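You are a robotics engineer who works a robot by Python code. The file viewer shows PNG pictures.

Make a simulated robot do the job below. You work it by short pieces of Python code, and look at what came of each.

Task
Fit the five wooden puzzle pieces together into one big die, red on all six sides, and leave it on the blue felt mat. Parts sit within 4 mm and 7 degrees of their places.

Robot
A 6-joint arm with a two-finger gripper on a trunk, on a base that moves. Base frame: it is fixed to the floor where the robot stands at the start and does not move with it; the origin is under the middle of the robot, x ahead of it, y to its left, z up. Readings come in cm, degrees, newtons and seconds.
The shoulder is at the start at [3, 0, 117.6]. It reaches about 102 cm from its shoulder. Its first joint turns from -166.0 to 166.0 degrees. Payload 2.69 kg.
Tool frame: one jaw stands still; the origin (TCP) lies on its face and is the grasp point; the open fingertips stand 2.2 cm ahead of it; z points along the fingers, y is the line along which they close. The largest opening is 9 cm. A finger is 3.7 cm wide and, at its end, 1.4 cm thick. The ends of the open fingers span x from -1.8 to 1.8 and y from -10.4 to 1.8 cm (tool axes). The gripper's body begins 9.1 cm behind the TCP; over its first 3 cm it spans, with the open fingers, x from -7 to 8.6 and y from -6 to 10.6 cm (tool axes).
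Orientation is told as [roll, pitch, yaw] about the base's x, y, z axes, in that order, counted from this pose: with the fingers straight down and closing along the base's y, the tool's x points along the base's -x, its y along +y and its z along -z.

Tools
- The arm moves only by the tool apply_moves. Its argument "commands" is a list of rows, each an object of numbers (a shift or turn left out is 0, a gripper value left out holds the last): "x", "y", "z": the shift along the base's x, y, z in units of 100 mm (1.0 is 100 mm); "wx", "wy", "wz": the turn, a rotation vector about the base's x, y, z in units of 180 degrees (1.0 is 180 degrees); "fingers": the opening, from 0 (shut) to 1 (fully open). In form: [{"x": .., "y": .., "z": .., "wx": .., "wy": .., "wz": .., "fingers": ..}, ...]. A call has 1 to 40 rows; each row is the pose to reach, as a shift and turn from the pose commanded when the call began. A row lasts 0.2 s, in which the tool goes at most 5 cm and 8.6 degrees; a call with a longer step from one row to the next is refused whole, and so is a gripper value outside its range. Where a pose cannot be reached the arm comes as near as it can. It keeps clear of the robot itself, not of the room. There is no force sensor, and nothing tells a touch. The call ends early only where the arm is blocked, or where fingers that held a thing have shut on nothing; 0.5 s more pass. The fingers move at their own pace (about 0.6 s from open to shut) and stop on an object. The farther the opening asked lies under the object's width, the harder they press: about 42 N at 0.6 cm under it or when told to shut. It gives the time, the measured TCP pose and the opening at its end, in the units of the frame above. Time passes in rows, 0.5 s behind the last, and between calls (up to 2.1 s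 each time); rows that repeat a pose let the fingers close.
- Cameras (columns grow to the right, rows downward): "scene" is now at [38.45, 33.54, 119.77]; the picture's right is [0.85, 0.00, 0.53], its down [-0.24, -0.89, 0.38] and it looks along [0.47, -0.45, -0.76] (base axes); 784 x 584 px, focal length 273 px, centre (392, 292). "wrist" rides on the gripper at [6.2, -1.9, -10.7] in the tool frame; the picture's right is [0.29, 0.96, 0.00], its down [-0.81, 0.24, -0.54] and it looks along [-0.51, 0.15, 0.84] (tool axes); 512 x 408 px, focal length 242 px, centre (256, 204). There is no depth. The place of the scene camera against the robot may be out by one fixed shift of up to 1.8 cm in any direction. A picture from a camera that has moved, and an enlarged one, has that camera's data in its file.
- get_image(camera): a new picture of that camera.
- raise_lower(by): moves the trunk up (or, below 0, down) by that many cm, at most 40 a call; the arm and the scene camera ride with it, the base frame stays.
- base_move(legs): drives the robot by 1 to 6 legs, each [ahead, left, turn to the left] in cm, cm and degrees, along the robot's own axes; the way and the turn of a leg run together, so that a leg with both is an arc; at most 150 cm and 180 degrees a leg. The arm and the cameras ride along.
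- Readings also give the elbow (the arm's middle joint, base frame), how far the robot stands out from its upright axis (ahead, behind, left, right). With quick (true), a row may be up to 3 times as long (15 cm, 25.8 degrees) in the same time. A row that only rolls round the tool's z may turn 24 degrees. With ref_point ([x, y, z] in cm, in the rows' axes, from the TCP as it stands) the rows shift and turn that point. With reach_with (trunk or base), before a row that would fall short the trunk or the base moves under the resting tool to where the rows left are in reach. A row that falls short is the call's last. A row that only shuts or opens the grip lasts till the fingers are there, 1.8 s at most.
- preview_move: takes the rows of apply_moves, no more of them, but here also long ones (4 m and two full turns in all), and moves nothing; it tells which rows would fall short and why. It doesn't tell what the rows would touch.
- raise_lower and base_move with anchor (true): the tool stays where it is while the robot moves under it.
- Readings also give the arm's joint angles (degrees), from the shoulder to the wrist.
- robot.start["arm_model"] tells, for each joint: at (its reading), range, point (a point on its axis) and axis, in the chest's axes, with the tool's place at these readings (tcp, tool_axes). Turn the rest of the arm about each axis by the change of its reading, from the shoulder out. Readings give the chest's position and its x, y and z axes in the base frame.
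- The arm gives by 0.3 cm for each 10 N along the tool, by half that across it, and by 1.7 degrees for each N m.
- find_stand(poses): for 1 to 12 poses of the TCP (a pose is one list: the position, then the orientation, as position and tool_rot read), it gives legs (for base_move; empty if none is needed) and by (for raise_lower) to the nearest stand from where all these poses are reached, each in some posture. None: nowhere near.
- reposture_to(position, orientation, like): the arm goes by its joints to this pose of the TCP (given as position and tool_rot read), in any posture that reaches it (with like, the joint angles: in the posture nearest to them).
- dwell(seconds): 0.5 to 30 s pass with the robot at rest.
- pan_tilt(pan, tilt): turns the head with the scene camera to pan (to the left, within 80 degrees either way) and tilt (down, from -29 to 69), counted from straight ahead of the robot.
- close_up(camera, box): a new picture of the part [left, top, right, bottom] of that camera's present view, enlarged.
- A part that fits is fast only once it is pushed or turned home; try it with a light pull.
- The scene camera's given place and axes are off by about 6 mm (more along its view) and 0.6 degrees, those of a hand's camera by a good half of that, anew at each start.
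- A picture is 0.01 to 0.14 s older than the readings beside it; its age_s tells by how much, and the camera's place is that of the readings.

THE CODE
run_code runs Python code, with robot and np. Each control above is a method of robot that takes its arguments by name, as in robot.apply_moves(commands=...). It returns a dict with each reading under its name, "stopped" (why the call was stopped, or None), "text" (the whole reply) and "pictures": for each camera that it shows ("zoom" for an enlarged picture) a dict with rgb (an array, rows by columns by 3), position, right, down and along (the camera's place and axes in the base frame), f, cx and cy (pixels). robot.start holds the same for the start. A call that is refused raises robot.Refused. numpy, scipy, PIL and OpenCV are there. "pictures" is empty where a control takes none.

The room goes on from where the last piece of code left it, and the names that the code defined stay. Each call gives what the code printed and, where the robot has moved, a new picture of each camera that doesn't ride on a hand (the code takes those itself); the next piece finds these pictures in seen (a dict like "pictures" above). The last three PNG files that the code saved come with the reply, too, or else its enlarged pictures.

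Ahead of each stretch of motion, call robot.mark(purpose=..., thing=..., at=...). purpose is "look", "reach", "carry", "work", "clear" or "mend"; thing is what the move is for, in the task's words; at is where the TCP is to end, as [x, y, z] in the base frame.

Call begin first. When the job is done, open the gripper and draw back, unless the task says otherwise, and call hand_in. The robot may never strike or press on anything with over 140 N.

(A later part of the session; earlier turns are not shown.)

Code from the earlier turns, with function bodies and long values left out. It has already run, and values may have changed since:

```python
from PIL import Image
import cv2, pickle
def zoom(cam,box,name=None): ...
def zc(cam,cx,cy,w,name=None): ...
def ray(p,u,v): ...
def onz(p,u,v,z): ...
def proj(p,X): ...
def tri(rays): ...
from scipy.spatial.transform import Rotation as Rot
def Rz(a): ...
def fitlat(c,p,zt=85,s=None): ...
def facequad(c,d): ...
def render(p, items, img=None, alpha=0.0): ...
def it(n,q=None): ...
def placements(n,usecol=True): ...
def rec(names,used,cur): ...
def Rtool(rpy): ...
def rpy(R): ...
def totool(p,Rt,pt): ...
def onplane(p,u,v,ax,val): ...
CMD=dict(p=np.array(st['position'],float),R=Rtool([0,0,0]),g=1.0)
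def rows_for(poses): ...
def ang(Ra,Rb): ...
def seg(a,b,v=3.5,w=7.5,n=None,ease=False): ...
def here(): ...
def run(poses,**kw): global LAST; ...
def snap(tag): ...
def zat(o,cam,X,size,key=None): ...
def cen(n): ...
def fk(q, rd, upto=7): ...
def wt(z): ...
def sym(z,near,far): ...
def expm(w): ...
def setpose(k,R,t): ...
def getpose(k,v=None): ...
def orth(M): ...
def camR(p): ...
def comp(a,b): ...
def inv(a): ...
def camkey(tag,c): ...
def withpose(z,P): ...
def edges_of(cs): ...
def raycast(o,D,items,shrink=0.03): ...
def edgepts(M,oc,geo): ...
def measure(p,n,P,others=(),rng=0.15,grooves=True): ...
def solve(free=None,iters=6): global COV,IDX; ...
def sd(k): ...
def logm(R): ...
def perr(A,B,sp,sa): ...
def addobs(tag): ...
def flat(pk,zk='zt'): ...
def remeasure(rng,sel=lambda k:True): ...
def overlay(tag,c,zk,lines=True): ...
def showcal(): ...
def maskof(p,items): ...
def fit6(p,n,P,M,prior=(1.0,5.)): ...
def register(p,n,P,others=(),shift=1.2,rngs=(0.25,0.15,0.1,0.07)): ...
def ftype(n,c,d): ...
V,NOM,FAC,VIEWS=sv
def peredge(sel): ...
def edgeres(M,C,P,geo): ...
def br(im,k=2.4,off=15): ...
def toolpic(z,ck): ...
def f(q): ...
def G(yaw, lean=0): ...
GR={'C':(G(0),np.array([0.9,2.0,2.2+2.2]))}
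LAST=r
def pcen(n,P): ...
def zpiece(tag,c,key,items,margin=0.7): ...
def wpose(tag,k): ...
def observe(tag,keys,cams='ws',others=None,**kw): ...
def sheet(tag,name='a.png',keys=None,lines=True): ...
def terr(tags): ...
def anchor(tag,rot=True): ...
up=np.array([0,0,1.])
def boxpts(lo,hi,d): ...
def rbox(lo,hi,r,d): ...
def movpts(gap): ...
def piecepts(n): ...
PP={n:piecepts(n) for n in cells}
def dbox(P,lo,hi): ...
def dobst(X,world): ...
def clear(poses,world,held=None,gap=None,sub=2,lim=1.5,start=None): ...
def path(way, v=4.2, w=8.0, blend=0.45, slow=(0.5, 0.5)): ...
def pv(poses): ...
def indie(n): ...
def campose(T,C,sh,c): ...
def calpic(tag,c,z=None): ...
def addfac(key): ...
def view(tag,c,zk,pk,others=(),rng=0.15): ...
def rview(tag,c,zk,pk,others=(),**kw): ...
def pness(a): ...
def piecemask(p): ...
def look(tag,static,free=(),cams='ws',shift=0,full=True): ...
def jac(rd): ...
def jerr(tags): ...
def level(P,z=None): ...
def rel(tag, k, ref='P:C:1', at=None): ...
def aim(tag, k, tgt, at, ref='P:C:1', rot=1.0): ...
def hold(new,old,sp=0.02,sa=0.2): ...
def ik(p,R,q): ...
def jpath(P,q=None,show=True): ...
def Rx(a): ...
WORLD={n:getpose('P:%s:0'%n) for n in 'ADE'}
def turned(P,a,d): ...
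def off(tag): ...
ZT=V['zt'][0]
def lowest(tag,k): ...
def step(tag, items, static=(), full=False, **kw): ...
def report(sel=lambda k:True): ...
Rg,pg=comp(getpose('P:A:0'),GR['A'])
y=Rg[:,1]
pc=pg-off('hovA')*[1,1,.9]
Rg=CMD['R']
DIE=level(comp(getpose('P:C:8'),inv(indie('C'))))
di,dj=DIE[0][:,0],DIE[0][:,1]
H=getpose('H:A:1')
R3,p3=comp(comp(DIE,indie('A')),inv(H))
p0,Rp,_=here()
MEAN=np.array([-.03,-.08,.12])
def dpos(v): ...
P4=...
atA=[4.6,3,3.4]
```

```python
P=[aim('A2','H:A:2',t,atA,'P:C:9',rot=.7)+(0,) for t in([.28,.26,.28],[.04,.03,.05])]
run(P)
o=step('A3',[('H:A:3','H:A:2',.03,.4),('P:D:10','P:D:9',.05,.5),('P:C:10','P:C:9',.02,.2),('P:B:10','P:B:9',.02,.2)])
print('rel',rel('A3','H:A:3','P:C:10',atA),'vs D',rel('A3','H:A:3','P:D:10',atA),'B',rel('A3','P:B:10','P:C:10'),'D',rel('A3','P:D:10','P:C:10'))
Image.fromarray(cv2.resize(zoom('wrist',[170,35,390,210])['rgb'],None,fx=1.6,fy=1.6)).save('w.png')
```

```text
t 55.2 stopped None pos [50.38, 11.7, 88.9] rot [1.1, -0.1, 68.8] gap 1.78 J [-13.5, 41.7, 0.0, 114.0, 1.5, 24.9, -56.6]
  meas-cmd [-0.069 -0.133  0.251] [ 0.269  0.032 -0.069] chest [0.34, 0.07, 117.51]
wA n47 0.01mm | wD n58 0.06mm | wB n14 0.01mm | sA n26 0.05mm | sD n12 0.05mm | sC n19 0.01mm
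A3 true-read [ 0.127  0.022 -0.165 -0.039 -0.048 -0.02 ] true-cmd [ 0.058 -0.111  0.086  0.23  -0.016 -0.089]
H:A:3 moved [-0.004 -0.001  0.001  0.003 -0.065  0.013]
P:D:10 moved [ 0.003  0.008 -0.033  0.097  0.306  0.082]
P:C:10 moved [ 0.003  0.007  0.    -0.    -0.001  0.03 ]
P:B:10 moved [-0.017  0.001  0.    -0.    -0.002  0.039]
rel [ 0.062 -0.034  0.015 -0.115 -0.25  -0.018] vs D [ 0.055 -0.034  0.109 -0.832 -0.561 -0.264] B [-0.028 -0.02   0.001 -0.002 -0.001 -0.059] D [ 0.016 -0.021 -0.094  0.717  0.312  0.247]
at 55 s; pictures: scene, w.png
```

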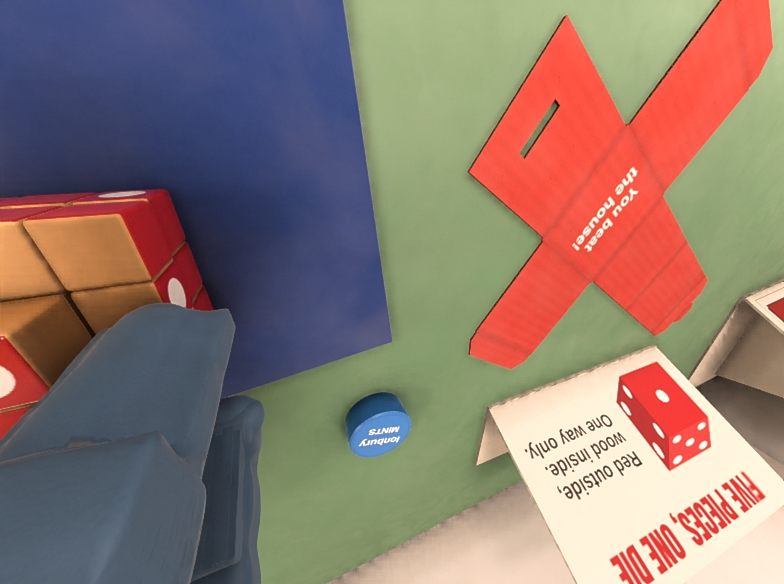

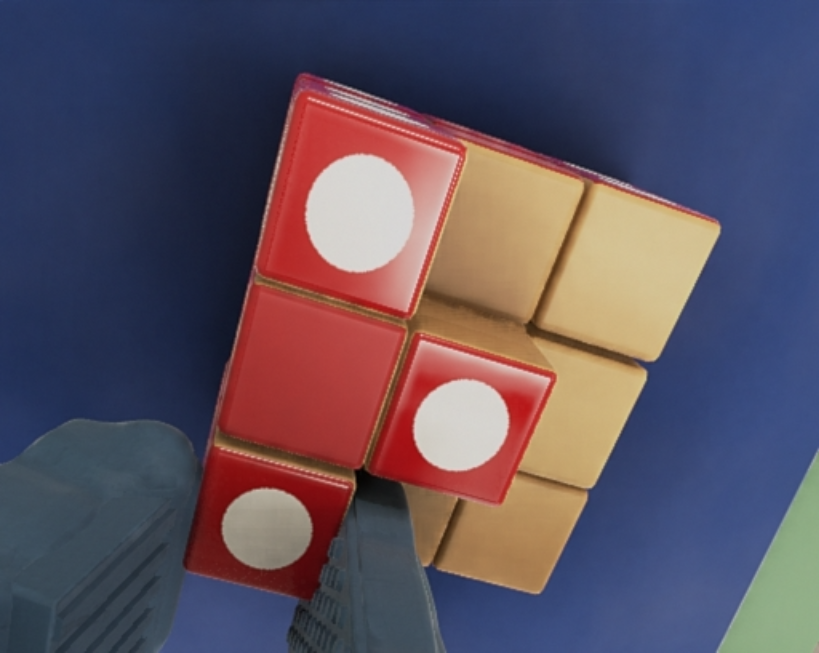

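```python
p,R=aim('A3','H:A:3',[.02,0,-.01],atA,'P:C:10',rot=0)
robot.mark(purpose='clear',thing='fourth wooden puzzle piece',at=p.tolist())
run([(p,R,.33)])
setpose('P:A:10',*wpose('A3','H:A:3'))
o=step('relA',[('P:A:11','P:A:10',.1,1),('P:D:11','P:D:10',.03,.3),('P:C:11','P:C:10',.02,.2),('P:B:11','P:B:10',.02,.2)])
for n in 'ABD':print(n,rel('relA','P:%s:11'%n,'P:C:11'))
WORLD.update({n:getpose('P:%s:11'%n) for n in 'ABCD'});DIE=level(comp(getpose('P:C:11'),inv(indie('C'))));di,dj=DIE[0][:,0],DIE[0][:,1]
GR['E1']=(G(90,52),np.array([0,.8,2.82]));GR['E2']=(G(90,128),np.array([0,.8,-.82]))
Rg,pg=comp(getpose('P:E:0'),GR['E1']);y=Rg[:,1];z=Rg[:,2];p0,Rp,g0=here()
P1=path([here(),(p0+.3*dj+.4*di+.4*up,Rp,g0),(p0+.4*dj+.6*di+4.5*up,Rp,g0),(pg+.4*y+8*up-1*z,Rg,.82),(pg+.4*y+2.4*up-.5*z,Rg,.82)],slow=(.15,.35))
print(len(P1));clear(P1,WORLD);pv(P1);q=jpath(P1)
EMID=(Rz(-28)@Rx(-90),np.array([55,-9,ZT+4.03]))
W2={k:v for k,v in WORLD.items() if k!='E'}
def half(Ra,Rb,t=.5):return expm(Rot.from_matrix(Rb@Ra.T).as_rotvec()*t)@Ra
Rs,ps=comp(EMID,GR['E1']);print(ps,rpy(Rs))
P2=path([(pg,Rg,0),(pg+2.5*up,Rg,0),(pg*.25+.75*ps+2.5*up,half(Rg,Rs,.45),0),(ps+2*up,Rs,0),(ps,Rs,0)]);clear(P2,W2,('E',inv(GR['E1'])),gap=5.9);q=jpath(P2,q)
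R2,p2=comp(EMID,GR['E2']);print(p2,rpy(R2));y=R2[:,1]
P3=path([(ps,Rs,.82),(ps+.4*y+.6*up,Rs,.82),(p2+.4*y+.6*up,R2,.82),(p2+.05*y,R2,.82)]);clear(P3,dict(W2,E=EMID));q=jpath(P3,q)
R3,p3=comp(comp(DIE,indie('E')),GR['E2']);print(p3,rpy(R3))
P4=path([(p2,R2,0),(p2+4*up,R2,0),(p3+5*up,R3,0),(p3,R3,0)]);clear(P4,W2,('E',inv(GR['E2'])),gap=5.9);q=jpath(P4,q)
```

```text
t 56.0 stopped None pos [50.34, 11.72, 88.87] rot [1.1, 0.0, 68.9] gap 3.02 J [-13.6, 41.7, 0.0, 114.0, 1.4, 24.9, -56.5]
  meas-cmd [-0.062 -0.086  0.246] [0.176 0.068 0.03 ] chest [0.33, 0.08, 117.51]
wA n48 0.02mm | wD n60 0.06mm | wB n14 0.01mm | sA n27 0.05mm | sD n11 0.08mm | sC n19 0.00mm
relA true-read [ 0.11   0.015 -0.161 -0.014 -0.026 -0.099] true-cmd [ 0.049 -0.071  0.085  0.162  0.042 -0.069]
P:A:11 moved [-0.001  0.02  -0.088  0.069  0.056 -0.26 ]
P:D:11 moved [-0.011  0.008 -0.006  0.054  0.062 -0.044]
P:C:11 moved [-0.001 -0.002  0.     0.    -0.     0.048]
P:B:11 moved [-0.005  0.009 -0.    -0.001  0.001  0.026]
A [ 0.07  -0.042 -0.075 -0.038 -0.293 -0.327]
B [-0.015 -0.012  0.    -0.001  0.001 -0.082]
D [ 0.023 -0.007 -0.102  0.795  0.284  0.155]
10
clearance: fix-A 0.31@0, mov-A 0.65@0, fix-D 0.70@1, fix-E 0.95@9, mov-D 1.04@0, fix-B 1.06@0, fix-C 1.09@0
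preview: would fall short: row 9, 10 (row 9: joint 6 at its end (1 is at the shoulder); short by 2.7 cm and 2.0 degrees; another posture of the arm reaches the last pose; with reach_with the robot looks for a place from which the rows are in reach)
J end [  41.   52.    0.  128.   72.   52. -179.] max step [ 9.  7.  0.  7. 27.  8. 33.] min|J5| 21.0 max|J6| 179.0
[56.324 -6.51  85.183] [-0. 38. 62.]
clearance: held-table -0.01@12, fix-table 0.45@12, body-D 0.74@12, head-D 0.90@12, mov-table 1.08@12, body-A 1.65@12, head-C 2.03@12, head-A 2.59@12, body-C 2.62@12, head-B 2.67@12, head-mat 3.10@12, body-B 3.22@12, head-table 3.27@12
J end [ -6.  61.   0.  87. -36.  61. -30.] max step [ 5.  4.  0.  6. 21.  8. 25.] min|J5| 23.0 max|J6| 179.0
[54.615 -9.724 85.183] [ -0. -38.  62.]
clearance: fix-E 0.05@10, fix-table 0.45@10, mov-E 0.67@4, head-D 0.81@0, mov-table 1.42@10, body-D 1.83@0, head-C 2.22@0, body-A 2.54@0, head-A 2.86@0, head-B 3.24@0, body-C 3.71@0, body-B 3.99@0
J end [  27.   53.    0.  109.   70.   41. -153.] max step [ 4.  3.  0.  4. 21.  8. 23.] min|J5| 23.0 max|J6| 153.0
[49.608 11.928 89.11 ] [  0.     52.    -21.199]
clearance: mov-D -0.19@17, fix-A -0.05@17, held-D -0.02@17, held-B 0.01@17, held-C 0.02@17, held-A 0.05@17, mov-B 1.31@17, head-tin 3.56@17
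J end [-5. 65.  0. 78. 20. 86. 15.] max step [ 3.  4.  0.  3.  9.  6. 16.] min|J5| 34.0 max|J6| 153.0
at 56 s; pictures: scene, w.png
```

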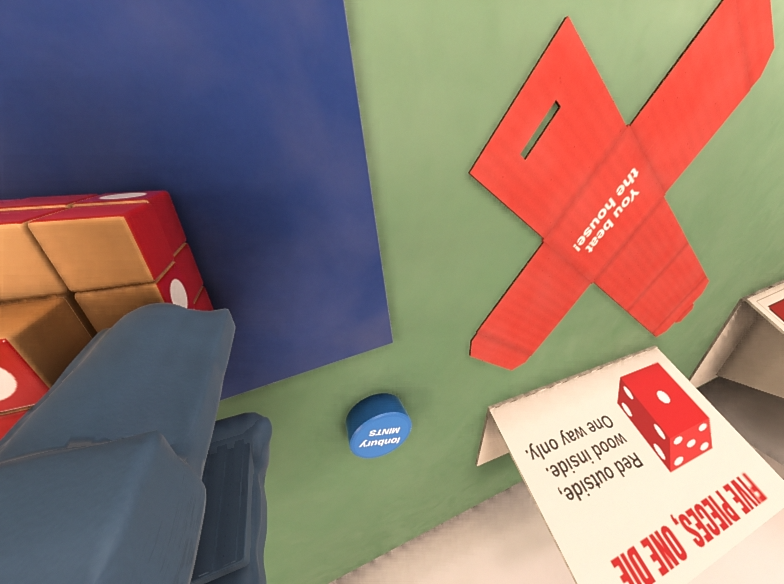

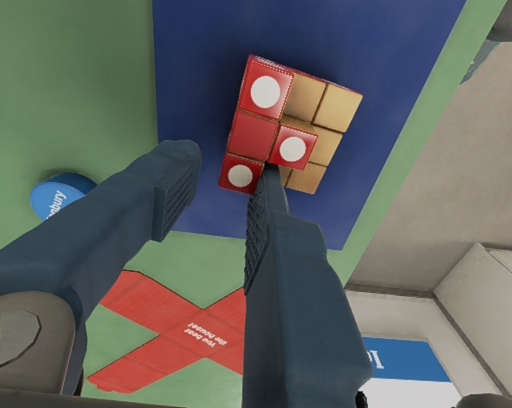

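```python
GR['E1']=(G(90,-42),np.array([0,3.15,2.9]));GR['E2']=(G(90,-137),np.array([0,3.15,-.92]))
Rg,pg=comp(getpose('P:E:0'),GR['E1']);y=Rg[:,1];z=Rg[:,2];p0,Rp,g0=here();print(pg,rpy(Rg))
P1=path([here(),(p0+.3*dj+.4*di+.4*up,Rp,g0),(p0+.4*dj+.6*di+4.5*up,Rp,g0),(pg+.4*y+8*up,Rg,.82),(pg+.4*y+2.4*up,Rg,.82)],slow=(.15,.35))
print(len(P1));clear(P1+[(pg+.1*y,Rg,.82)],WORLD);pv(P1+[(pg+.1*y,Rg,.82)]);q=jpath(P1)
EMID=(Rz(-25)@Rx(90),np.array([56,-9,ZT]))
Rs,ps=comp(EMID,GR['E1']);print(ps,rpy(Rs))
P2=path([(pg,Rg,0),(pg+3*up,Rg,0),(pg*.3+.7*ps+3*up,half(Rg,Rs,.35),0),(ps+2*up,Rs,0),(ps,Rs,0)]);clear(P2,W2,('E',inv(GR['E1'])),gap=5.9);q=jpath(P2,q)
R2,p2=comp(EMID,GR['E2']);print(p2,rpy(R2));y=R2[:,1]
P3=path([(ps,Rs,.82),(ps+.4*y+.6*up,Rs,.82),(p2+.4*y+.6*up,R2,.82),(p2+.05*y,R2,.82)]);clear(P3,dict(W2,E=EMID));q3=jpath(P3,q)
R3,p3=comp(comp(DIE,indie('E')),GR['E2']);print(p3,rpy(R3))
P4=path([(p2,R2,0),(p2+4*up,R2,0),(p3+5*up,R3,0),(p3,R3,0)]);clear(P4,W2,('E',inv(GR['E2'])),gap=5.9);q=jpath(P4,q3)
q=q3
for a in P4:q=ik(a[0],a[1],q);print(q.round(0))
```

```text
[41.186 -5.607 84.88 ] [ 0.011 41.997 67.164]
9
clearance: fix-E 0.09@9, fix-table 0.16@9, fix-A 0.30@0, mov-A 0.65@0, fix-D 0.67@1, mov-E 1.04@9, mov-D 1.04@0, fix-B 1.04@0, mov-table 1.06@9, fix-C 1.07@0, head-mat 2.23@9, body-D 2.24@9, head-table 2.40@9, body-B 3.37@9
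preview: every row is in reach
J end [-12.  50.   0. 119. -46.  49. -13.] max step [ 1.  6.  0.  1. 11.  5.  9.] min|J5| 25.0 max|J6| 56.0
[ 54.774 -11.628  85.103] [  0. -48.  65.]
clearance: held-table -0.04@13, fix-table 0.43@13, mov-table 0.92@13, body-D 3.52@0
J end [  32.   58.    0.  103.   68.   53. -157.] max step [ 4.  4.  0.  3. 19.  7. 21.] min|J5| 23.0 max|J6| 157.0
[56.389 -8.166 85.103] [ 0. 47. 65.]
clearance: body-D -0.24@13, fix-E 0.05@13, fix-table 0.42@13, mov-E 0.66@5, head-D 1.09@12, mov-table 1.23@13, body-A 1.39@13, body-C 1.41@13, head-mat 1.72@13, head-table 1.89@13, head-B 2.22@13, body-B 2.39@13, head-C 2.40@13, head-A 2.92@13
J end [ -7.  65.   0.  84. -42.  67. -28.] max step [ 4.  4.  0.  4. 18.  8. 20.] min|J5| 24.0 max|J6| 157.0
[47.417 12.777 89.21 ] [ -0.    -43.    -21.199]
clearance: held-D -0.02@17, held-B 0.01@17, held-C 0.02@17, held-A 0.05@17, fix-A 0.28@17, mov-B 0.83@17, body-D 1.05@0, fix-D 1.38@10, head-D 1.52@1, head-A 2.41@3, body-A 2.88@0, body-C 3.12@0, head-C 3.13@0, head-B 3.46@0, body-B 3.70@0, head-mat 3.72@0, head-table 3.89@0
J end [ -33.   44.    0.  137. -126.   43.  180.] max step [ 4.  6.  0.  4. 18.  6. 26.] min|J5| 19.0 max|J6| 180.0
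[ -7.  62.   0.  85. -42.  68. -29.]
[ -7.  58.   0.  89. -39.  66. -25.]
[ -8.  55.   0.  93. -37.  61. -20.]
[ -8.  52.   0.  97. -36.  56. -14.]
[ -9.  49.   0. 100. -34.  51.  -7.]
[ -9.  46.   0. 105. -34.  46.  -1.]
[-10.  43.   0. 109. -35.  40.   7.]
[-11.  41.   0. 113. -37.  34.  16.]
[-12.  39.   0. 117. -41.  29.  28.]
[-13.  37.   0. 121. -49.  24.  43.]
[-15.  35.   0. 125. -62.  20.  64.]
[-17.  34.   0. 128. -80.  19.  90.]
[-20.  33.   0. 131. -98.  21. 116.]
[ -23.   33.    0.  134. -111.   25.  137.]
[ -26.   33.    0.  136. -118.   30.  153.]
[ -30.   35.    0.  138. -120.   36.  166.]
[ -33.   40.    0.  138. -124.   42.  177.]
[ -33.   44.    0.  137. -126.   43.  180.]
at 56 s; pictures: scene
```

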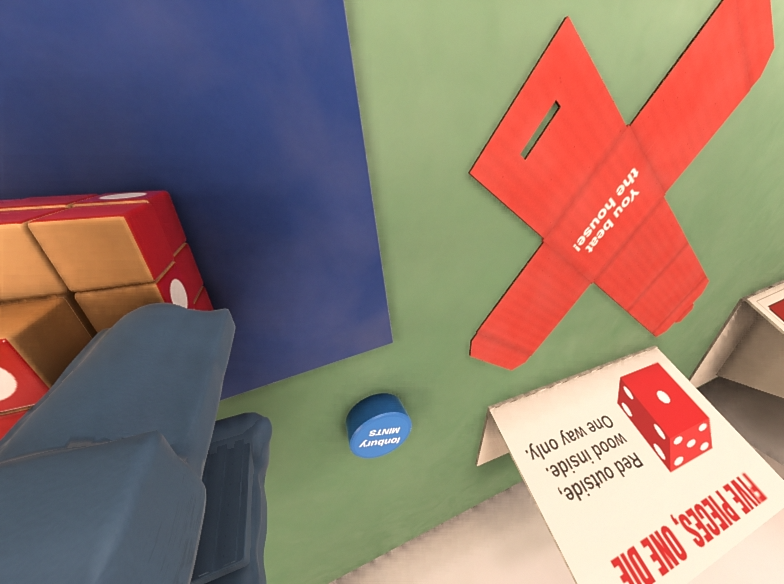

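```python
qf=q.copy()
for dz in(0,8,12,16,20,24):print(dz,ik(p3+dz*up,R3,qf).round(0),ik(p3+(dz+3)*up,R3,qf).round(0))
for ln in(-140,-143,-146):
    Rr,pr=comp(comp(DIE,indie('E')),(G(90,ln),GR['E2'][1]));print(ln,[ik(pr+dz*up,Rr,qf).round(0) for dz in(0,16)])
for dx,dy in((8,0),(15,0),(0,10)):print(dx,dy,ik(p3+[dx,dy,0],R3,qf).round(0))
```

```text
0 [ -33.   44.    0.  137. -126.   43.  180.] [ -33.   39.    0.  138. -123.   41.  176.]
8 [ -33.   30.    0.  139. -115.   38.  166.] [ -33.   25.    0.  139. -109.   36.  158.]
12 [ -33.   23.    0.  139. -107.   35.  155.] [ -33.   19.    0.  139. -100.   34.  147.]
16 [-33.  17.   0. 139. -97.  34. 144.] [-33.  13.   0. 138. -89.  33. 134.]
20 [-33.  11.   0. 137. -86.  34. 131.] [-33.   7.   0. 136. -78.  34. 121.]
24 [-33.   6.   0. 135. -76.  35. 118.] [-33.   3.   0. 134. -69.  36. 109.]
-140 [array([ -31.,   42.,    0.,  136., -126.,   39.,  178.]), array([-31.,  16.,   0., 138., -92.,  31., 137.])]
-143 [array([ -30.,   41.,    0.,  135., -125.,   35.,  176.]), array([-30.,  16.,   0., 136., -85.,  28., 130.])]
-146 [array([ -29.,   40.,    0.,  135., -124.,   31.,  173.]), array([-29.,  15.,   0., 135., -78.,  26., 121.])]
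8 0 [ -27.   46.    0.  125. -124.   38.  169.]
15 0 [ -23.   49.    0.  114. -118.   33.  158.]
0 10 [ -45.   46.    0.  126. -106.   40.  169.]
at 56 s; pictures: none, as the robot has not moved
```

```python
DZ=12*up
def lowered(P):return [(p+DZ,R,g) for p,R,g in P]
q=jpath(P1,show=False);q=ik(pg+DZ,Rg,q);print(q.round(0))
EMID=(Rz(-28)@Rx(90),np.array([62.5,-10.5,ZT]))
Rs,ps=comp(EMID,GR['E1'])
P2=path([(pg,Rg,0),(pg+3*up,Rg,0),(ps+2.5*up,Rs,0),(ps,Rs,0)]);clear(P2,W2,('E',inv(GR['E1'])),gap=5.9);q=jpath(lowered(P2),q)
R2,p2=comp(EMID,GR['E2']);y=R2[:,1]
P3=path([(ps,Rs,.82),(ps+.4*y+.6*up,Rs,.82),(p2+.4*y+.6*up,R2,.82),(p2+.05*y,R2,.82)]);clear(P3,dict(W2,E=EMID));q3=jpath(lowered(P3),q)
P4=path([(p2,R2,0),(p2+6*up,R2,0),(p3+6*up,R3,0),(p3,R3,0)]);clear(P4,W2,('E',inv(GR['E2'])),gap=5.9);q=jpath(lowered(P4),q3)
robot.mark(purpose='reach',thing='last wooden puzzle piece (flat U)',at=pg.tolist())
run(P1)
b4=np.array(LAST['position']);r=robot.raise_lower(by=-12,anchor=True);LAST=r;print(r['text'],r['stopped'])
o=look('hovE',['P:E:0'],shift=0.5,full=False)
print('grasp',perr(comp(inv(getpose('P:E:0')),getpose('T:hovE')),GR['E1'],1,1))
```

```text
[-12.  37.   0. 121. -41.  57. -22.]
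clearance: held-table -0.04@13, fix-table 0.43@13, mov-table 0.92@13, body-D 3.54@0, body-table 3.66@13
J end [  30.   48.    0.   97.   62.   58. -138.] max step [ 4.  5.  0.  4. 13.  6. 14.] min|J5| 35.0 max|J6| 138.0
clearance: fix-E 0.05@13, fix-table 0.42@13, mov-E 0.66@5, mov-table 1.23@13, head-table 1.89@13
J end [ -5.  60.   0.  70. -38.  82. -40.] max step [ 3.  4.  0.  4. 11.  7. 12.] min|J5| 42.0 max|J6| 138.0
clearance: held-D -0.02@17, held-B 0.01@17, held-C 0.02@17, held-A 0.05@17, fix-A 0.28@17, mov-B 0.83@17, head-table 3.94@0
J end [ -33.   23.    0.  139. -107.   35.  155.] max step [ 5.  6.  0.  5. 14.  6. 23.] min|J5| 25.0 max|J6| 155.0
t 58.2 stopped None pos [40.92, -5.66, 87.5] rot [0.0, 41.6, 67.2] gap 7.4 J [-11.6, 49.0, 0.0, 119.5, -46.8, 48.9, -12.4]
  meas-cmd [ 0.103 -0.208  0.22 ] [ 0.363 -0.162  0.044] chest [0.34, 0.06, 117.52]
t: 60.6
position: [40.78, -5.59, 87.55]
tool_rot: [0.1, 41.7, 67.3]
finger_gap: 7.4
joint angles: [-11.6, 32.5, 0.0, 122.5, -40.0, 58.6, -24.0]
elbow: [27.39, 4.86, 137.63]
trunk travel left (down, up): [-12.5, 41.5]
robot x, y, heading: [-0.01, -0.11, 0.0]
stands out: [53.2, 27.0, 27.0, 27.0]
chest position: [0.3, 0.17, 105.57]
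chest axes: [[1.0, 0.0, -0.0028], [0.0, 1.0, -0.0004], [0.0028, 0.0004, 1.0]]
head pan, tilt: [-20.0, 30.0] None
wE n93 0.03mm | sE n104 0.06mm
hovE true-read [-0.027  0.039 -0.078  0.011 -0.055  0.038] true-cmd [-0.064 -0.099  0.192  0.31  -0.109  0.115]
grasp [-0.421 -0.116  2.592  0.328  0.02   0.115]
at 61 s; pictures: scene, w.png
```

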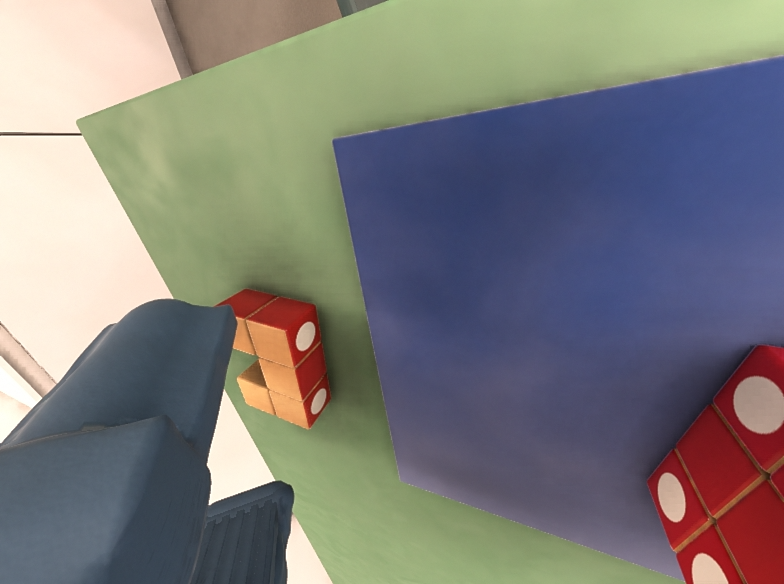

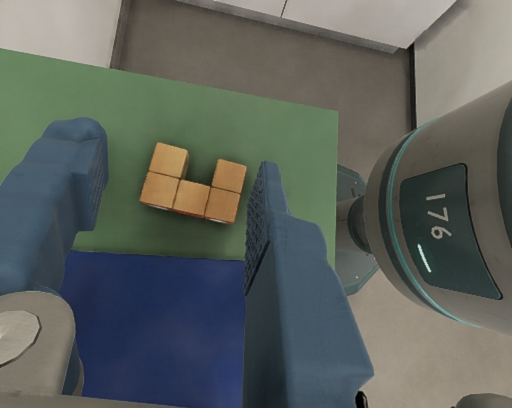

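```python
Rg,pg=comp(getpose('P:E:0'),GR['E1']);y=Rg[:,1];pc=pg-off('hovE')*[1,1,.9];Rg=CMD['R']
run([(pc+.3*y+1.4*up,Rg,.82),(pc+.2*y+.45*up,Rg,.82),(pc+.05*y,Rg,.82)])
o=look('atE',['P:E:0'],full=False)
e=perr(comp(inv(getpose('P:E:0')),getpose('T:atE')),GR['E1'],1,1);print('grasp',e)
if abs(e[:3]).max()<.25:
    run([(CMD['p']-(e[2] if e[2]>.05 else 0)*up,Rg,0)])
    setpose('H:E:1',*inv(GR['E1']))
    o=look('gripE',[],['H:E:1'],full=False)
    print('grasp',perr(inv(getpose('H:E:1')),GR['E1'],1,1),'moved',perr(wpose('gripE','H:E:1'),getpose('P:E:0'),1,1))
    sheet('gripE',keys='E')
```

```text
t 61.6 stopped None pos [41.12, -5.74, 84.78] rot [0.1, 41.7, 67.2] gap 7.4 J [-11.5, 36.2, 0.0, 121.8, -41.3, 56.4, -21.7]
  meas-cmd [-0.084 -0.251  0.073] [ 0.3   -0.054 -0.023] chest [0.31, 0.17, 105.58]
wE n97 0.05mm | sE n34 0.04mm
atE true-read [-0.033  0.135  0.069 -0.022 -0.006  0.062] true-cmd [-0.116 -0.116  0.141  0.277 -0.06   0.039]
grasp [-0.091 -0.036 -0.032  0.279  0.052  0.039]
t 62.9 stopped None pos [41.09, -5.68, 84.86] rot [-0.2, 41.8, 67.0] gap 5.85 J [-11.6, 36.3, 0.0, 121.7, -41.4, 56.5, -21.5]
  meas-cmd [-0.114 -0.191  0.153] [ 0.121 -0.222 -0.023] chest [0.31, 0.17, 105.58]
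wE n98 0.05mm | sE n29 0.03mm
gripE true-read [ 0.062  0.104  0.025 -0.037  0.034  0.069] true-cmd [-0.052 -0.087  0.177  0.084 -0.187  0.046]
grasp [ 0.043  0.083 -0.024  0.083  0.087 -0.1  ] moved [-0.087 -0.033  0.025 -0.027 -0.235  0.146]
at 63 s; pictures: scene, w.png, a.png
```

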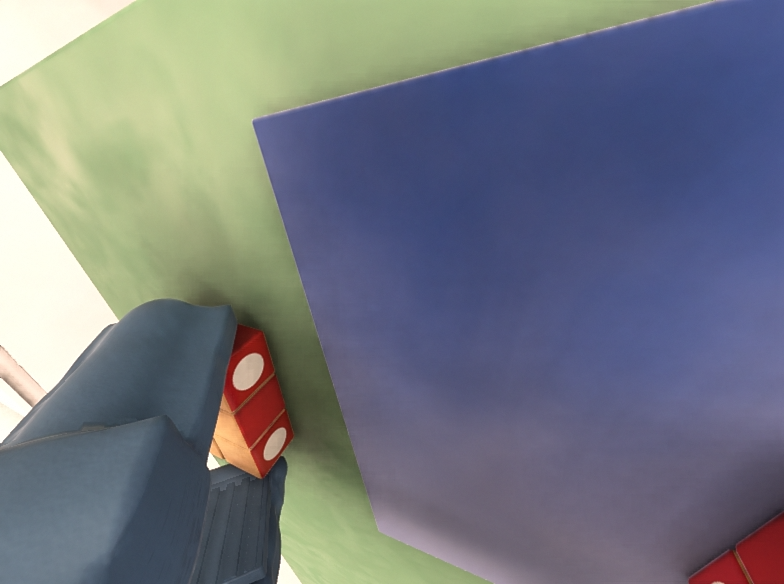

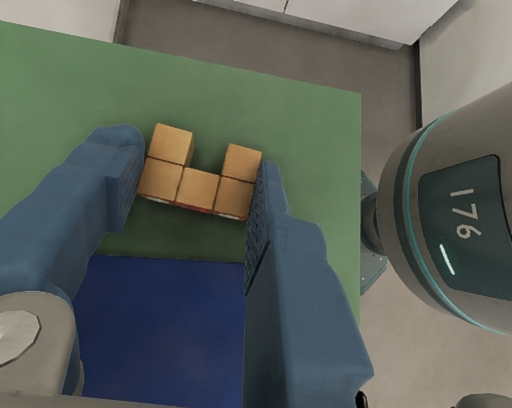

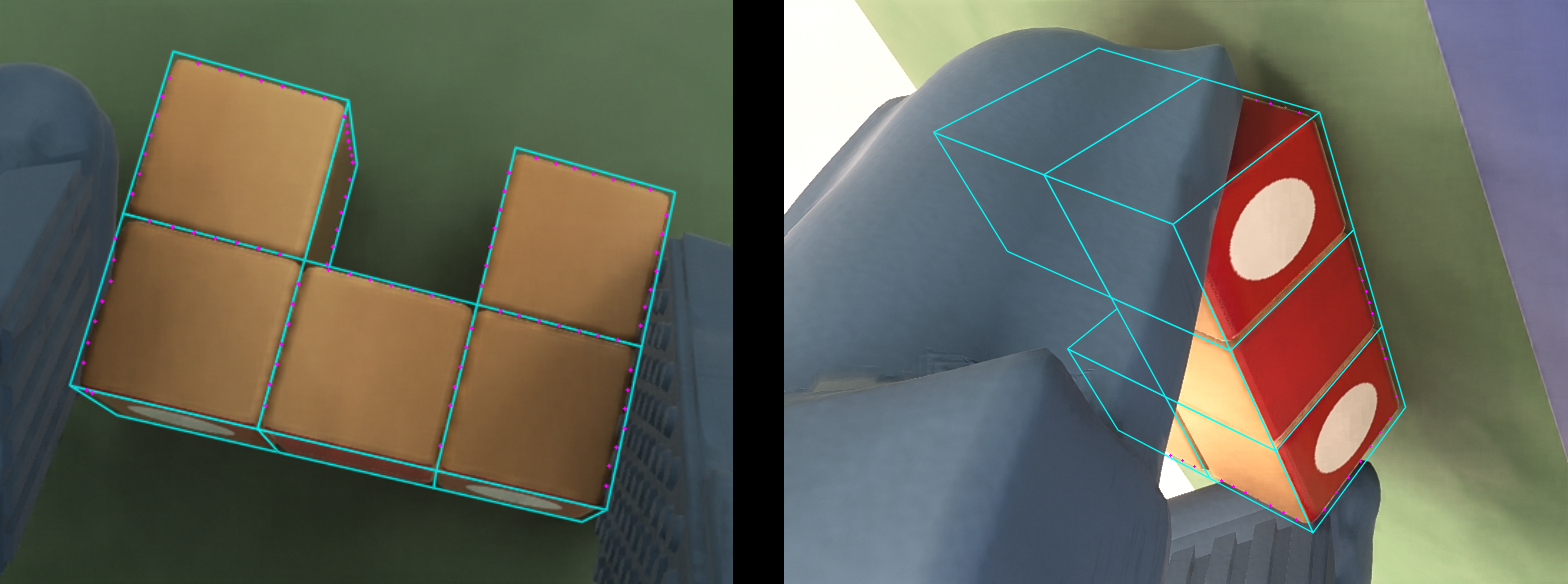

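```python
WORLD.pop('E');H=getpose('H:E:1');ZT=V['zt'][0];EMID=(Rz(-28)@Rx(90),np.array([62.5,-10.5,ZT]))
Rs,ps=comp(EMID,inv(H));p0,Rp,_=here()
robot.mark(purpose='carry',thing='last wooden puzzle piece: first quarter turn, onto its legs',at=ps.tolist())
run([(p0+1.0*up,Rp,0)])
o=step('E2',[('H:E:2','H:E:1',.2,3)])
e=perr(getpose('H:E:2'),H,1,1)
if abs(e[:3]).max()<.08 and abs(e[3:]).max()<1.5:
    P2=path([here(),(p0+3*up,Rp,0),(ps+2.5*up,Rs,0),(ps+.3*up,Rs,0)],slow=(.5,.25));clear(P2,WORLD,('E',H),gap=5.9);assert pv(P2)
    run(P2)
    o=step('E3',[('H:E:3','H:E:2',.1,1.5)],['P:%s:11'%n for n in 'ABCD'])
    print('vs target',perr(wpose('E3','H:E:3'),EMID,1,1),'dz',lowest('E3','H:E:3')-ZT)
```

```text
t 63.5 stopped None pos [41.06, -5.63, 85.84] rot [-0.2, 41.7, 67.0] gap 5.85 J [-11.6, 35.0, 0.0, 121.9, -40.9, 57.2, -22.4]
  meas-cmd [-0.144 -0.141  0.133] [ 0.213 -0.261 -0.023] chest [0.29, 0.17, 105.58]
wE n99 0.04mm | sE n40 0.06mm
E2 true-read [ 0.034  0.077 -0.008 -0.029  0.081  0.043] true-cmd [-0.11  -0.065  0.125  0.184 -0.18   0.02 ]
H:E:2 moved [-0.006  0.001  0.002 -0.002 -0.15  -0.   ]
clearance: held-table 0.30@13, fix-table 0.84@13, mov-table 1.33@13, body-table 3.99@13
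preview: every row is in reach
t 67.3 stopped None pos [61.05, -13.14, 85.43] rot [0.4, -48.3, 61.4] gap 5.85 J [30.1, 47.6, 0.0, 97.7, 61.8, 57.8, -137.5]
  meas-cmd [-0.138 -0.08  -0.089] [ 0.27   0.044 -0.389] chest [0.33, -0.13, 105.55]
wA n29 0.10mm | wB n49 0.07mm | wC n29 0.22mm | wD n76 0.19mm | wE n84 0.05mm | sE n48 0.04mm
E3 true-read [ 0.005  0.053  0.02  -0.149  0.23  -0.037] true-cmd [-0.133 -0.027 -0.069  0.12   0.274 -0.427]
H:E:3 moved [-0.     0.006 -0.004 -0.151  0.205  0.023]
vs target [-0.134 -0.024  0.236  0.129  0.404 -0.327] dz 0.19220926630237045
at 67 s; pictures: scene, w.png
```

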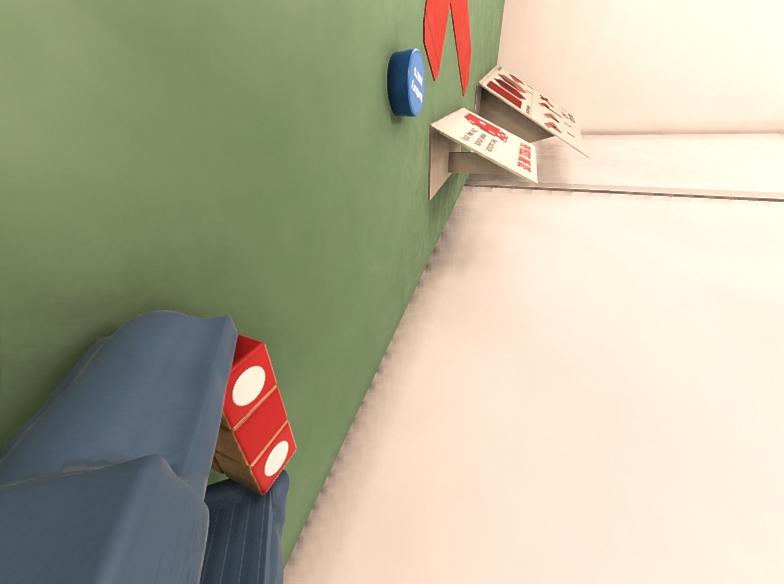

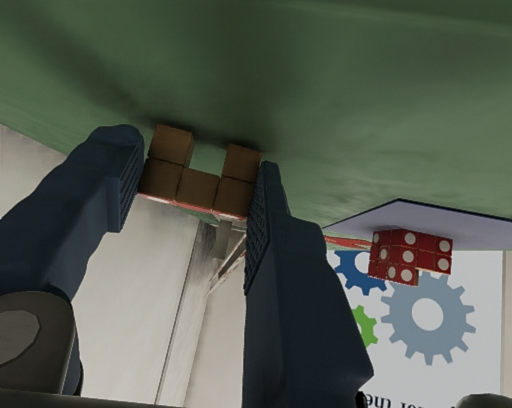

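```python
dz=lowest('E3','H:E:3')-ZT+0.03;p0,Rp,_=here()
run([(p0-dz*up,Rp,0),(p0-dz*up,Rp,.82)])
setpose('P:E:1',*wpose('E3','H:E:3'));V['P:E:1'][2]-=dz;flat('P:E:1')
o=look('relE',['P:%s:11'%n for n in 'ABCD'],['P:E:1'],full=False)
e=perr(getpose('P:E:1'),EMID,1,1);print('vs target',e)
R2,p2=comp(getpose('P:E:1'),GR['E2']);y=R2[:,1];p0,Rp,_=here()
P3=path([here(),(p0+.45*y+.3*up,Rp,.82),((p0+p2)/2+.45*y+1.2*up,half(Rp,R2),.82),(p2+.35*y+.2*up,R2,.82)],slow=(.12,.4));clear(P3,dict(WORLD,E=getpose('P:E:1')));assert pv(P3)
if abs(e[:3]).max()<.4 and VIEWS[('relE','w','E','P:E:1')][1] is not None and len(VIEWS[('relE','w','E','P:E:1')][1]['w'])>60:
    robot.mark(purpose='reach',thing='last wooden puzzle piece: new grip for its second quarter turn',at=p2.tolist())
    run(P3)
    hold('P:E:2','P:E:1',.1,1);flat('P:E:2')
    o=look('hovE2',[],['P:E:2'],full=False)
    print('grasp',perr(comp(inv(getpose('P:E:2')),getpose('T:hovE2')),GR['E2'],1,1),'moved',perr(getpose('P:E:2'),getpose('P:E:1'),1,1))
```

```text
t 68.0 stopped None pos [61.17, -13.17, 85.43] rot [0.6, -48.1, 61.2] gap 7.36 J [30.1, 47.8, 0.0, 97.5, 61.7, 57.8, -137.5]
  meas-cmd [-0.018 -0.11   0.133] [ 0.158  0.257 -0.441] chest [0.32, -0.13, 105.55]
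wA n29 0.14mm | wB n50 0.09mm | wC n31 0.23mm | wD n76 0.17mm | wE n81 0.04mm | sE n45 0.03mm
relE true-read [-0.108  0.051 -0.098 -0.009  0.067  0.018] true-cmd [-0.126 -0.059  0.035  0.149  0.324 -0.423]
vs target [-0.021 -0.119 -0.007  0.003  0.006 -0.53 ]
clearance: fix-E 0.30@0, fix-table 0.64@13, mov-E 0.67@3, mov-table 1.45@13, head-table 2.12@13, body-table 4.00@0
preview: every row is in reach
t 71.9 stopped None pos [62.54, -9.77, 85.35] rot [0.0, 46.6, 61.6] gap 7.36 J [-4.6, 58.4, 0.0, 72.3, -38.1, 81.2, -39.8]
  meas-cmd [-0.071 -0.127  0.022] [ 0.349 -0.196  0.13 ] chest [0.5, 0.05, 105.6]
wE n101 0.07mm | sE n49 0.10mm
hovE2 true-read [-0.037  0.052  0.024  0.032  0.001  0.022] true-cmd [-0.108 -0.075  0.045  0.381 -0.196  0.152]
grasp [-0.444  0.245  0.126  0.427  0.172 -0.022] moved [ 0.035 -0.01   0.001 -0.005 -0.01  -0.02 ]
at 72 s; pictures: scene, w.png
```

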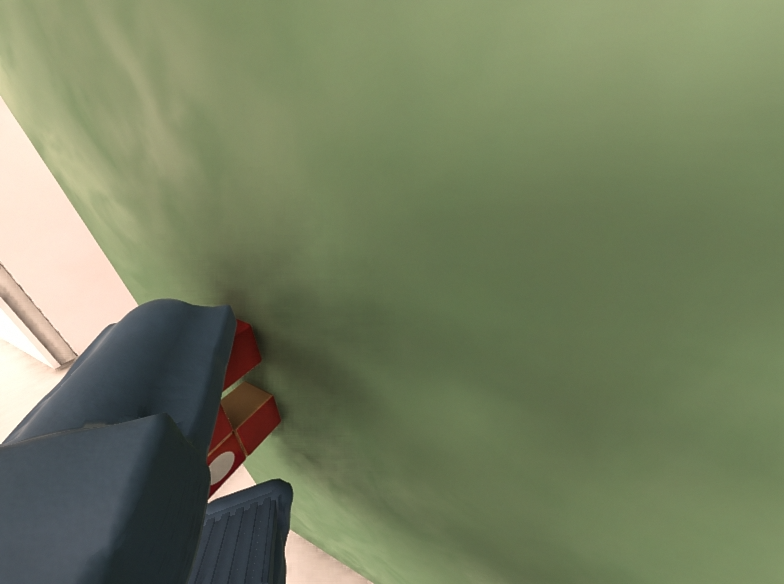

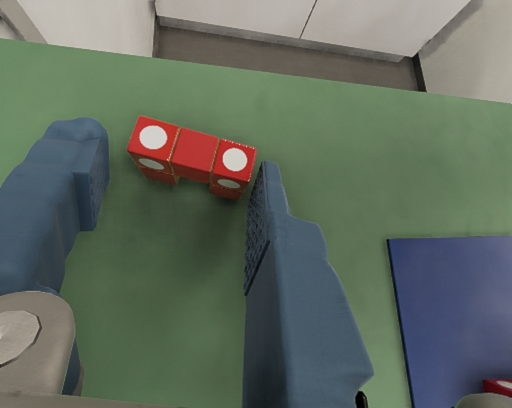

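```python
GR['E2']=(G(90,-137),np.array([0,3.18,-.91]))
R2,p2=comp(getpose('P:E:2'),GR['E2']);y=R2[:,1];pc=p2-off('hovE2');R2=CMD['R']
run([(pc+.05*y,R2,.82),(pc+.05*y,R2,0)])
setpose('H:E:4',*inv(GR['E2']))
o=look('gripE2',[],['H:E:4'],full=False)
print('grasp',perr(inv(getpose('H:E:4')),GR['E2'],1,1),'moved',perr(wpose('gripE2','H:E:4'),getpose('P:E:2'),1,1))
H=getpose('H:E:4');R3,p3=comp(comp(DIE,indie('E')),inv(H));clear([(p3-.08*up,R3,0)],WORLD,('E',H),gap=5.9)
p0,Rp,_=here()
P4=path([here(),(p0+6*up,Rp,0),(p3+6.5*up+.6*dj,R3,0),(p3-MEAN+2.6*up+.4*dj,R3,0)],slow=(.4,.3));clear(P4,WORLD,('E',H),gap=5.9,sub=3);jpath(P4);pv(P4)
```

```text
t 73.3 stopped None pos [62.94, -9.87, 85.11] rot [-0.2, 46.8, 61.2] gap 5.83 J [-4.5, 59.4, 0.0, 70.8, -38.1, 81.9, -40.0]
  meas-cmd [-0.072 -0.14  -0.004] [ 0.107 -0.222 -0.124] chest [0.51, 0.05, 105.6]
wE n99 0.06mm | sE n39 0.07mm
gripE2 true-read [-0.02   0.016  0.058  0.04   0.085 -0.014] true-cmd [-0.092 -0.125  0.054  0.146 -0.136 -0.138]
grasp [ 0.051 -0.075 -0.029  0.178 -0.063 -0.212] moved [-0.075 -0.032  0.083 -0.107 -0.227 -0.056]
clearance: held-B -0.07@0, held-D -0.02@0, held-A -0.00@0, held-C 0.01@0, fix-A 0.22@0, mov-B 0.78@0, mov-D 1.48@0
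clearance: held-D 0.57@17, held-A 0.72@17, head-table 3.53@0
J end [ -33.   19.    0.  140. -101.   35.  149.] max step [ 5.  4.  0.  5. 14.  6. 23.] min|J5| 25.0 max|J6| 149.0
preview: every row is in reach
at 73 s; pictures: scene, w.png
```

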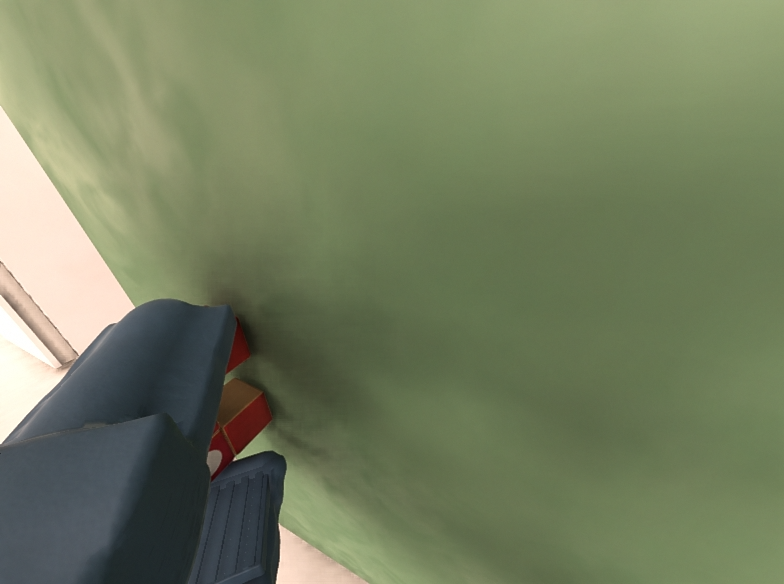

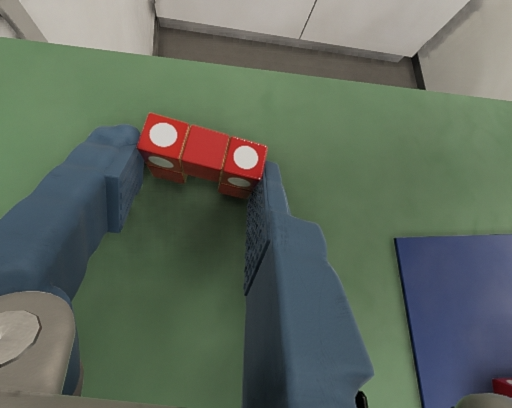

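```python
clear(P4[:-2],WORLD,('E',H),gap=5.9,sub=3,lim=3)
dm=min(min(v for k,v in dobst((PP['E']@H[0].T+H[1])@R.T+p,WORLD).items() if k in 'ABCD') for p,R,_ in P4[:-2]);assert dm>1.5,dm
robot.mark(purpose='carry',thing='last wooden puzzle piece, to its place on top of the die',at=p3.tolist())
run(P4)
o=step('E5',[('H:E:5','H:E:4',.03,.4)]+[('P:%s:12'%n,'P:%s:11'%n,.03,.3) for n in 'ABCD'],shift=.3)
atE=[3,3,4]
print('E vs C',rel('E5','H:E:5','P:C:12',atE),'E vs D',rel('E5','H:E:5','P:D:12',atE))
for n in 'ABD':print(n,rel('E5','P:%s:12'%n,'P:C:12'))
sheet('E5',keys='DE')
```

```text
clearance: held-table 1.65@0, fix-table 2.06@0, mov-table 2.57@0, head-table 3.53@0
t 78.0 stopped None pos [47.11, 12.85, 91.89] rot [0.1, -43.3, -21.3] gap 5.83 J [-33.0, 19.0, 0.0, 139.9, -101.8, 34.7, 149.4]
  meas-cmd [ 0.012 -0.088  0.181] [-0.034 -0.117 -0.245] chest [0.25, 0.04, 105.58]
wE n106 0.05mm | wA n63 0.06mm | wB n35 0.01mm | wC n29 0.05mm | wD n13 0.08mm | sE n41 0.06mm | sA n38 0.03mm | sC n36 0.03mm | sD n24 0.01mm
E5 true-read [-0.013 -0.01  -0.073 -0.05  -0.088  0.091] true-cmd [-0.001 -0.098  0.108 -0.084 -0.206 -0.153]
H:E:5 moved [-0.     0.001 -0.007 -0.038  0.033 -0.046]
P:A:12 moved [ 0.026 -0.008  0.024  0.017  0.088 -0.009]
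P:B:12 moved [ 0.001  0.009 -0.     0.001 -0.    -0.027]
P:C:12 moved [-0.031  0.001 -0.001 -0.001 -0.004 -0.061]
P:D:12 moved [-0.015  0.01   0.045  0.232 -0.537 -0.185]
E vs C [-0.005  0.337  2.603 -0.186  0.009 -0.032] E vs D [-0.04   0.391  2.618 -0.568  0.134 -0.065]
A [ 0.079 -0.099 -0.055  0.054 -0.276 -0.275]
B [-0.001 -0.04   0.001  0.003  0.001 -0.048]
D [ 0.041 -0.038 -0.028  0.382 -0.126  0.033]
at 78 s; pictures: scene, w.png, a.png
```

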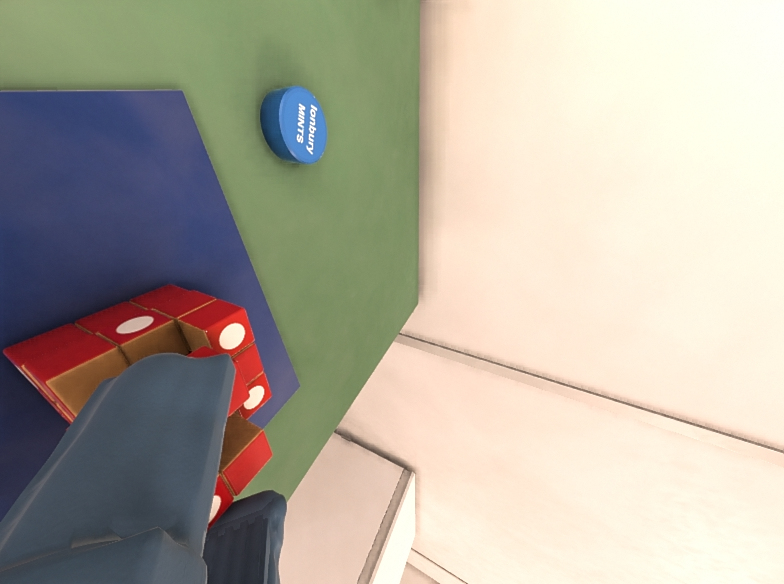

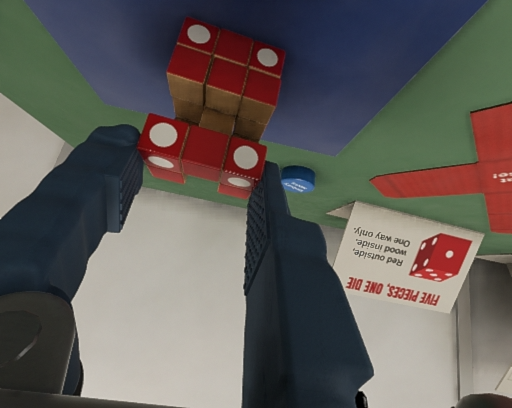

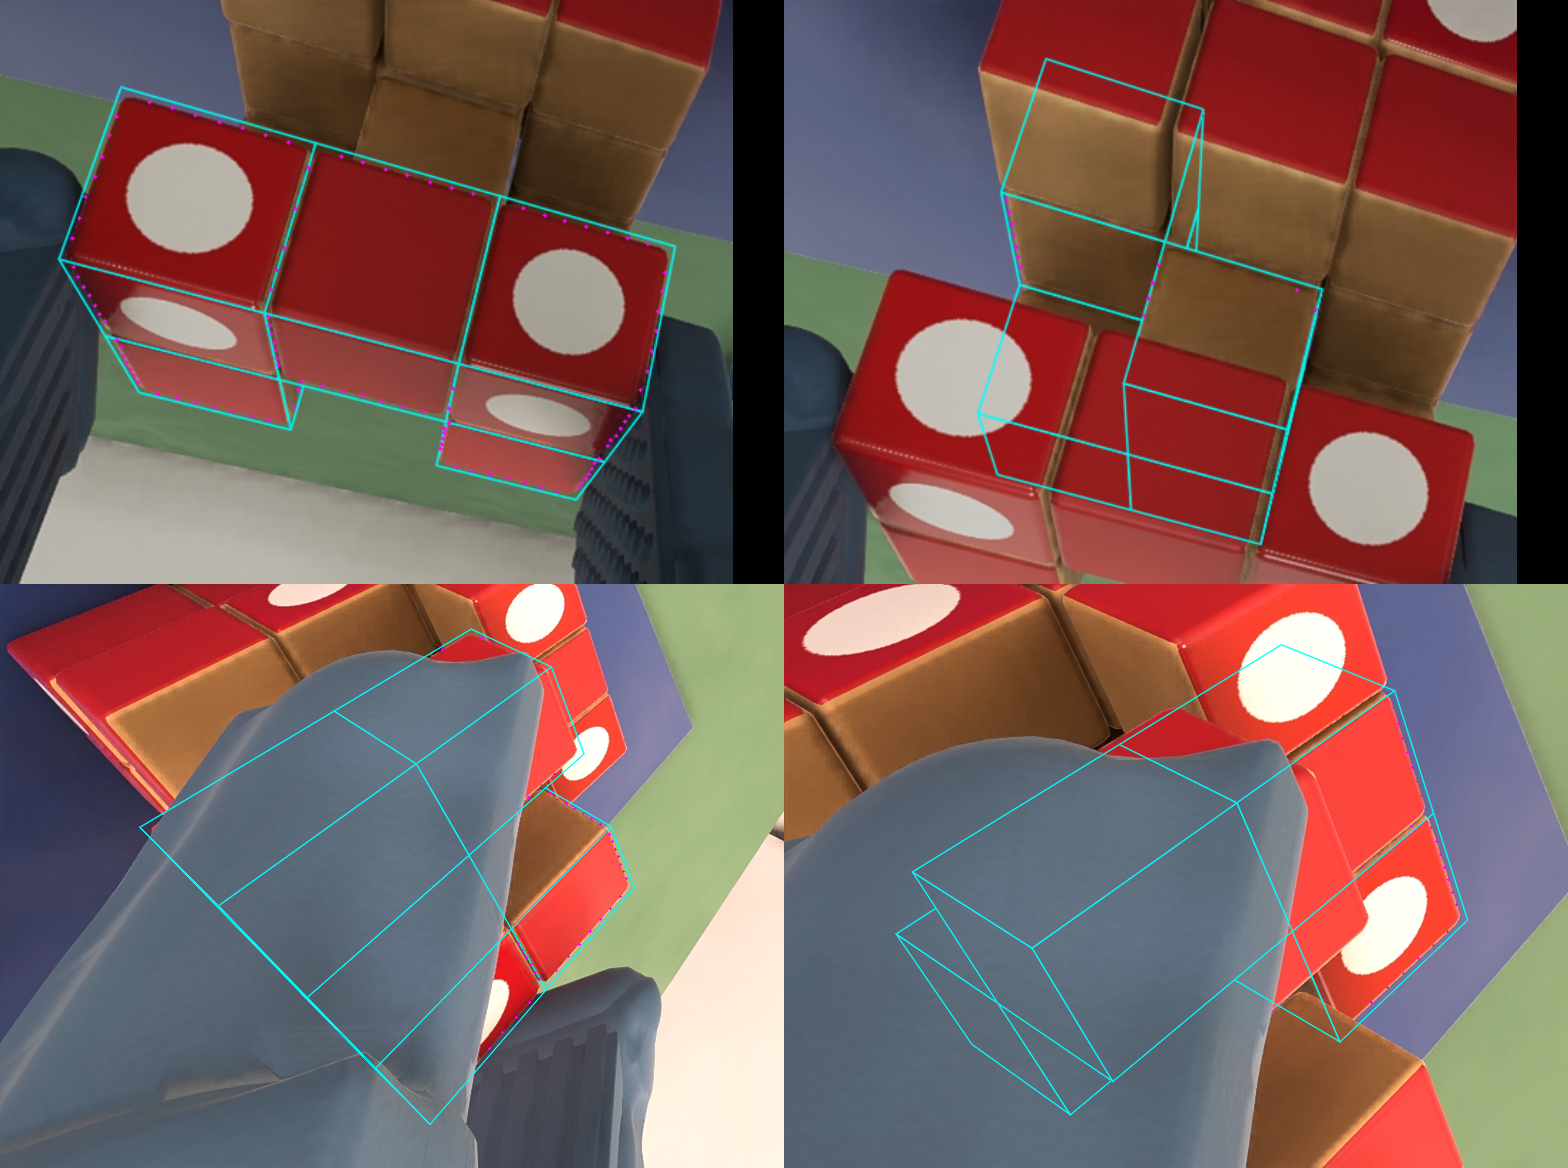

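```python
p,R=aim('E5','H:E:5',[.025,.28,2.12],atE,'P:C:12',rot=0)
run([(p,R,0)])
def estep(tag,i,j,sp=.03,sa=.4,dp=.02):
    o=step(tag,[('H:E:%d'%i,'H:E:%d'%(i-1),sp,sa)]+[('P:%s:%d'%(n,j),'P:%s:%d'%(n,j-1),dp,dp*10) for n in 'ABCD'])
    print('E vs C',rel(tag,'H:E:%d'%i,'P:C:%d'%j,atE),'E vs D',rel(tag,'H:E:%d'%i,'P:D:%d'%j,atE))
    Image.fromarray(cv2.resize(zoom('wrist',[100,15,335,202])['rgb'],None,fx=1.5,fy=1.5)).save('w.png')
estep('E6',6,13)
```

```text
t 78.7 stopped None pos [47.17, 12.82, 91.24] rot [0.0, -43.3, -21.3] gap 5.83 J [-33.0, 19.9, 0.0, 139.8, -103.1, 34.9, 150.9]
  meas-cmd [ 0.008 -0.126  0.014] [-0.102 -0.091 -0.313] chest [0.26, 0.06, 105.58]
wE n112 0.05mm | wA n57 0.08mm | wB n32 0.02mm | wC n29 0.04mm | wD n8 0.12mm | sE n43 0.06mm | sA n38 0.03mm | sC n35 0.02mm | sD n21 0.01mm
E6 true-read [-0.006  0.042  0.008 -0.008 -0.074  0.095] true-cmd [ 0.002 -0.084  0.022 -0.11  -0.165 -0.218]
H:E:6 moved [ 0.001  0.002 -0.001 -0.019 -0.016 -0.021]
P:A:13 moved [ 0.001 -0.005 -0.001  0.039  0.066 -0.052]
P:B:13 moved [ 0.004  0.001  0.     0.001  0.    -0.029]
P:C:13 moved [-0.    -0.005  0.     0.001  0.002 -0.054]
P:D:13 moved [-0.002  0.009  0.002  0.08  -0.102  0.006]
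E vs C [ 0.038  0.29   2.035 -0.176  0.049 -0.016] E vs D [-0.008  0.331  2.042 -0.489  0.286 -0.109]
at 79 s; pictures: scene, w.png
```

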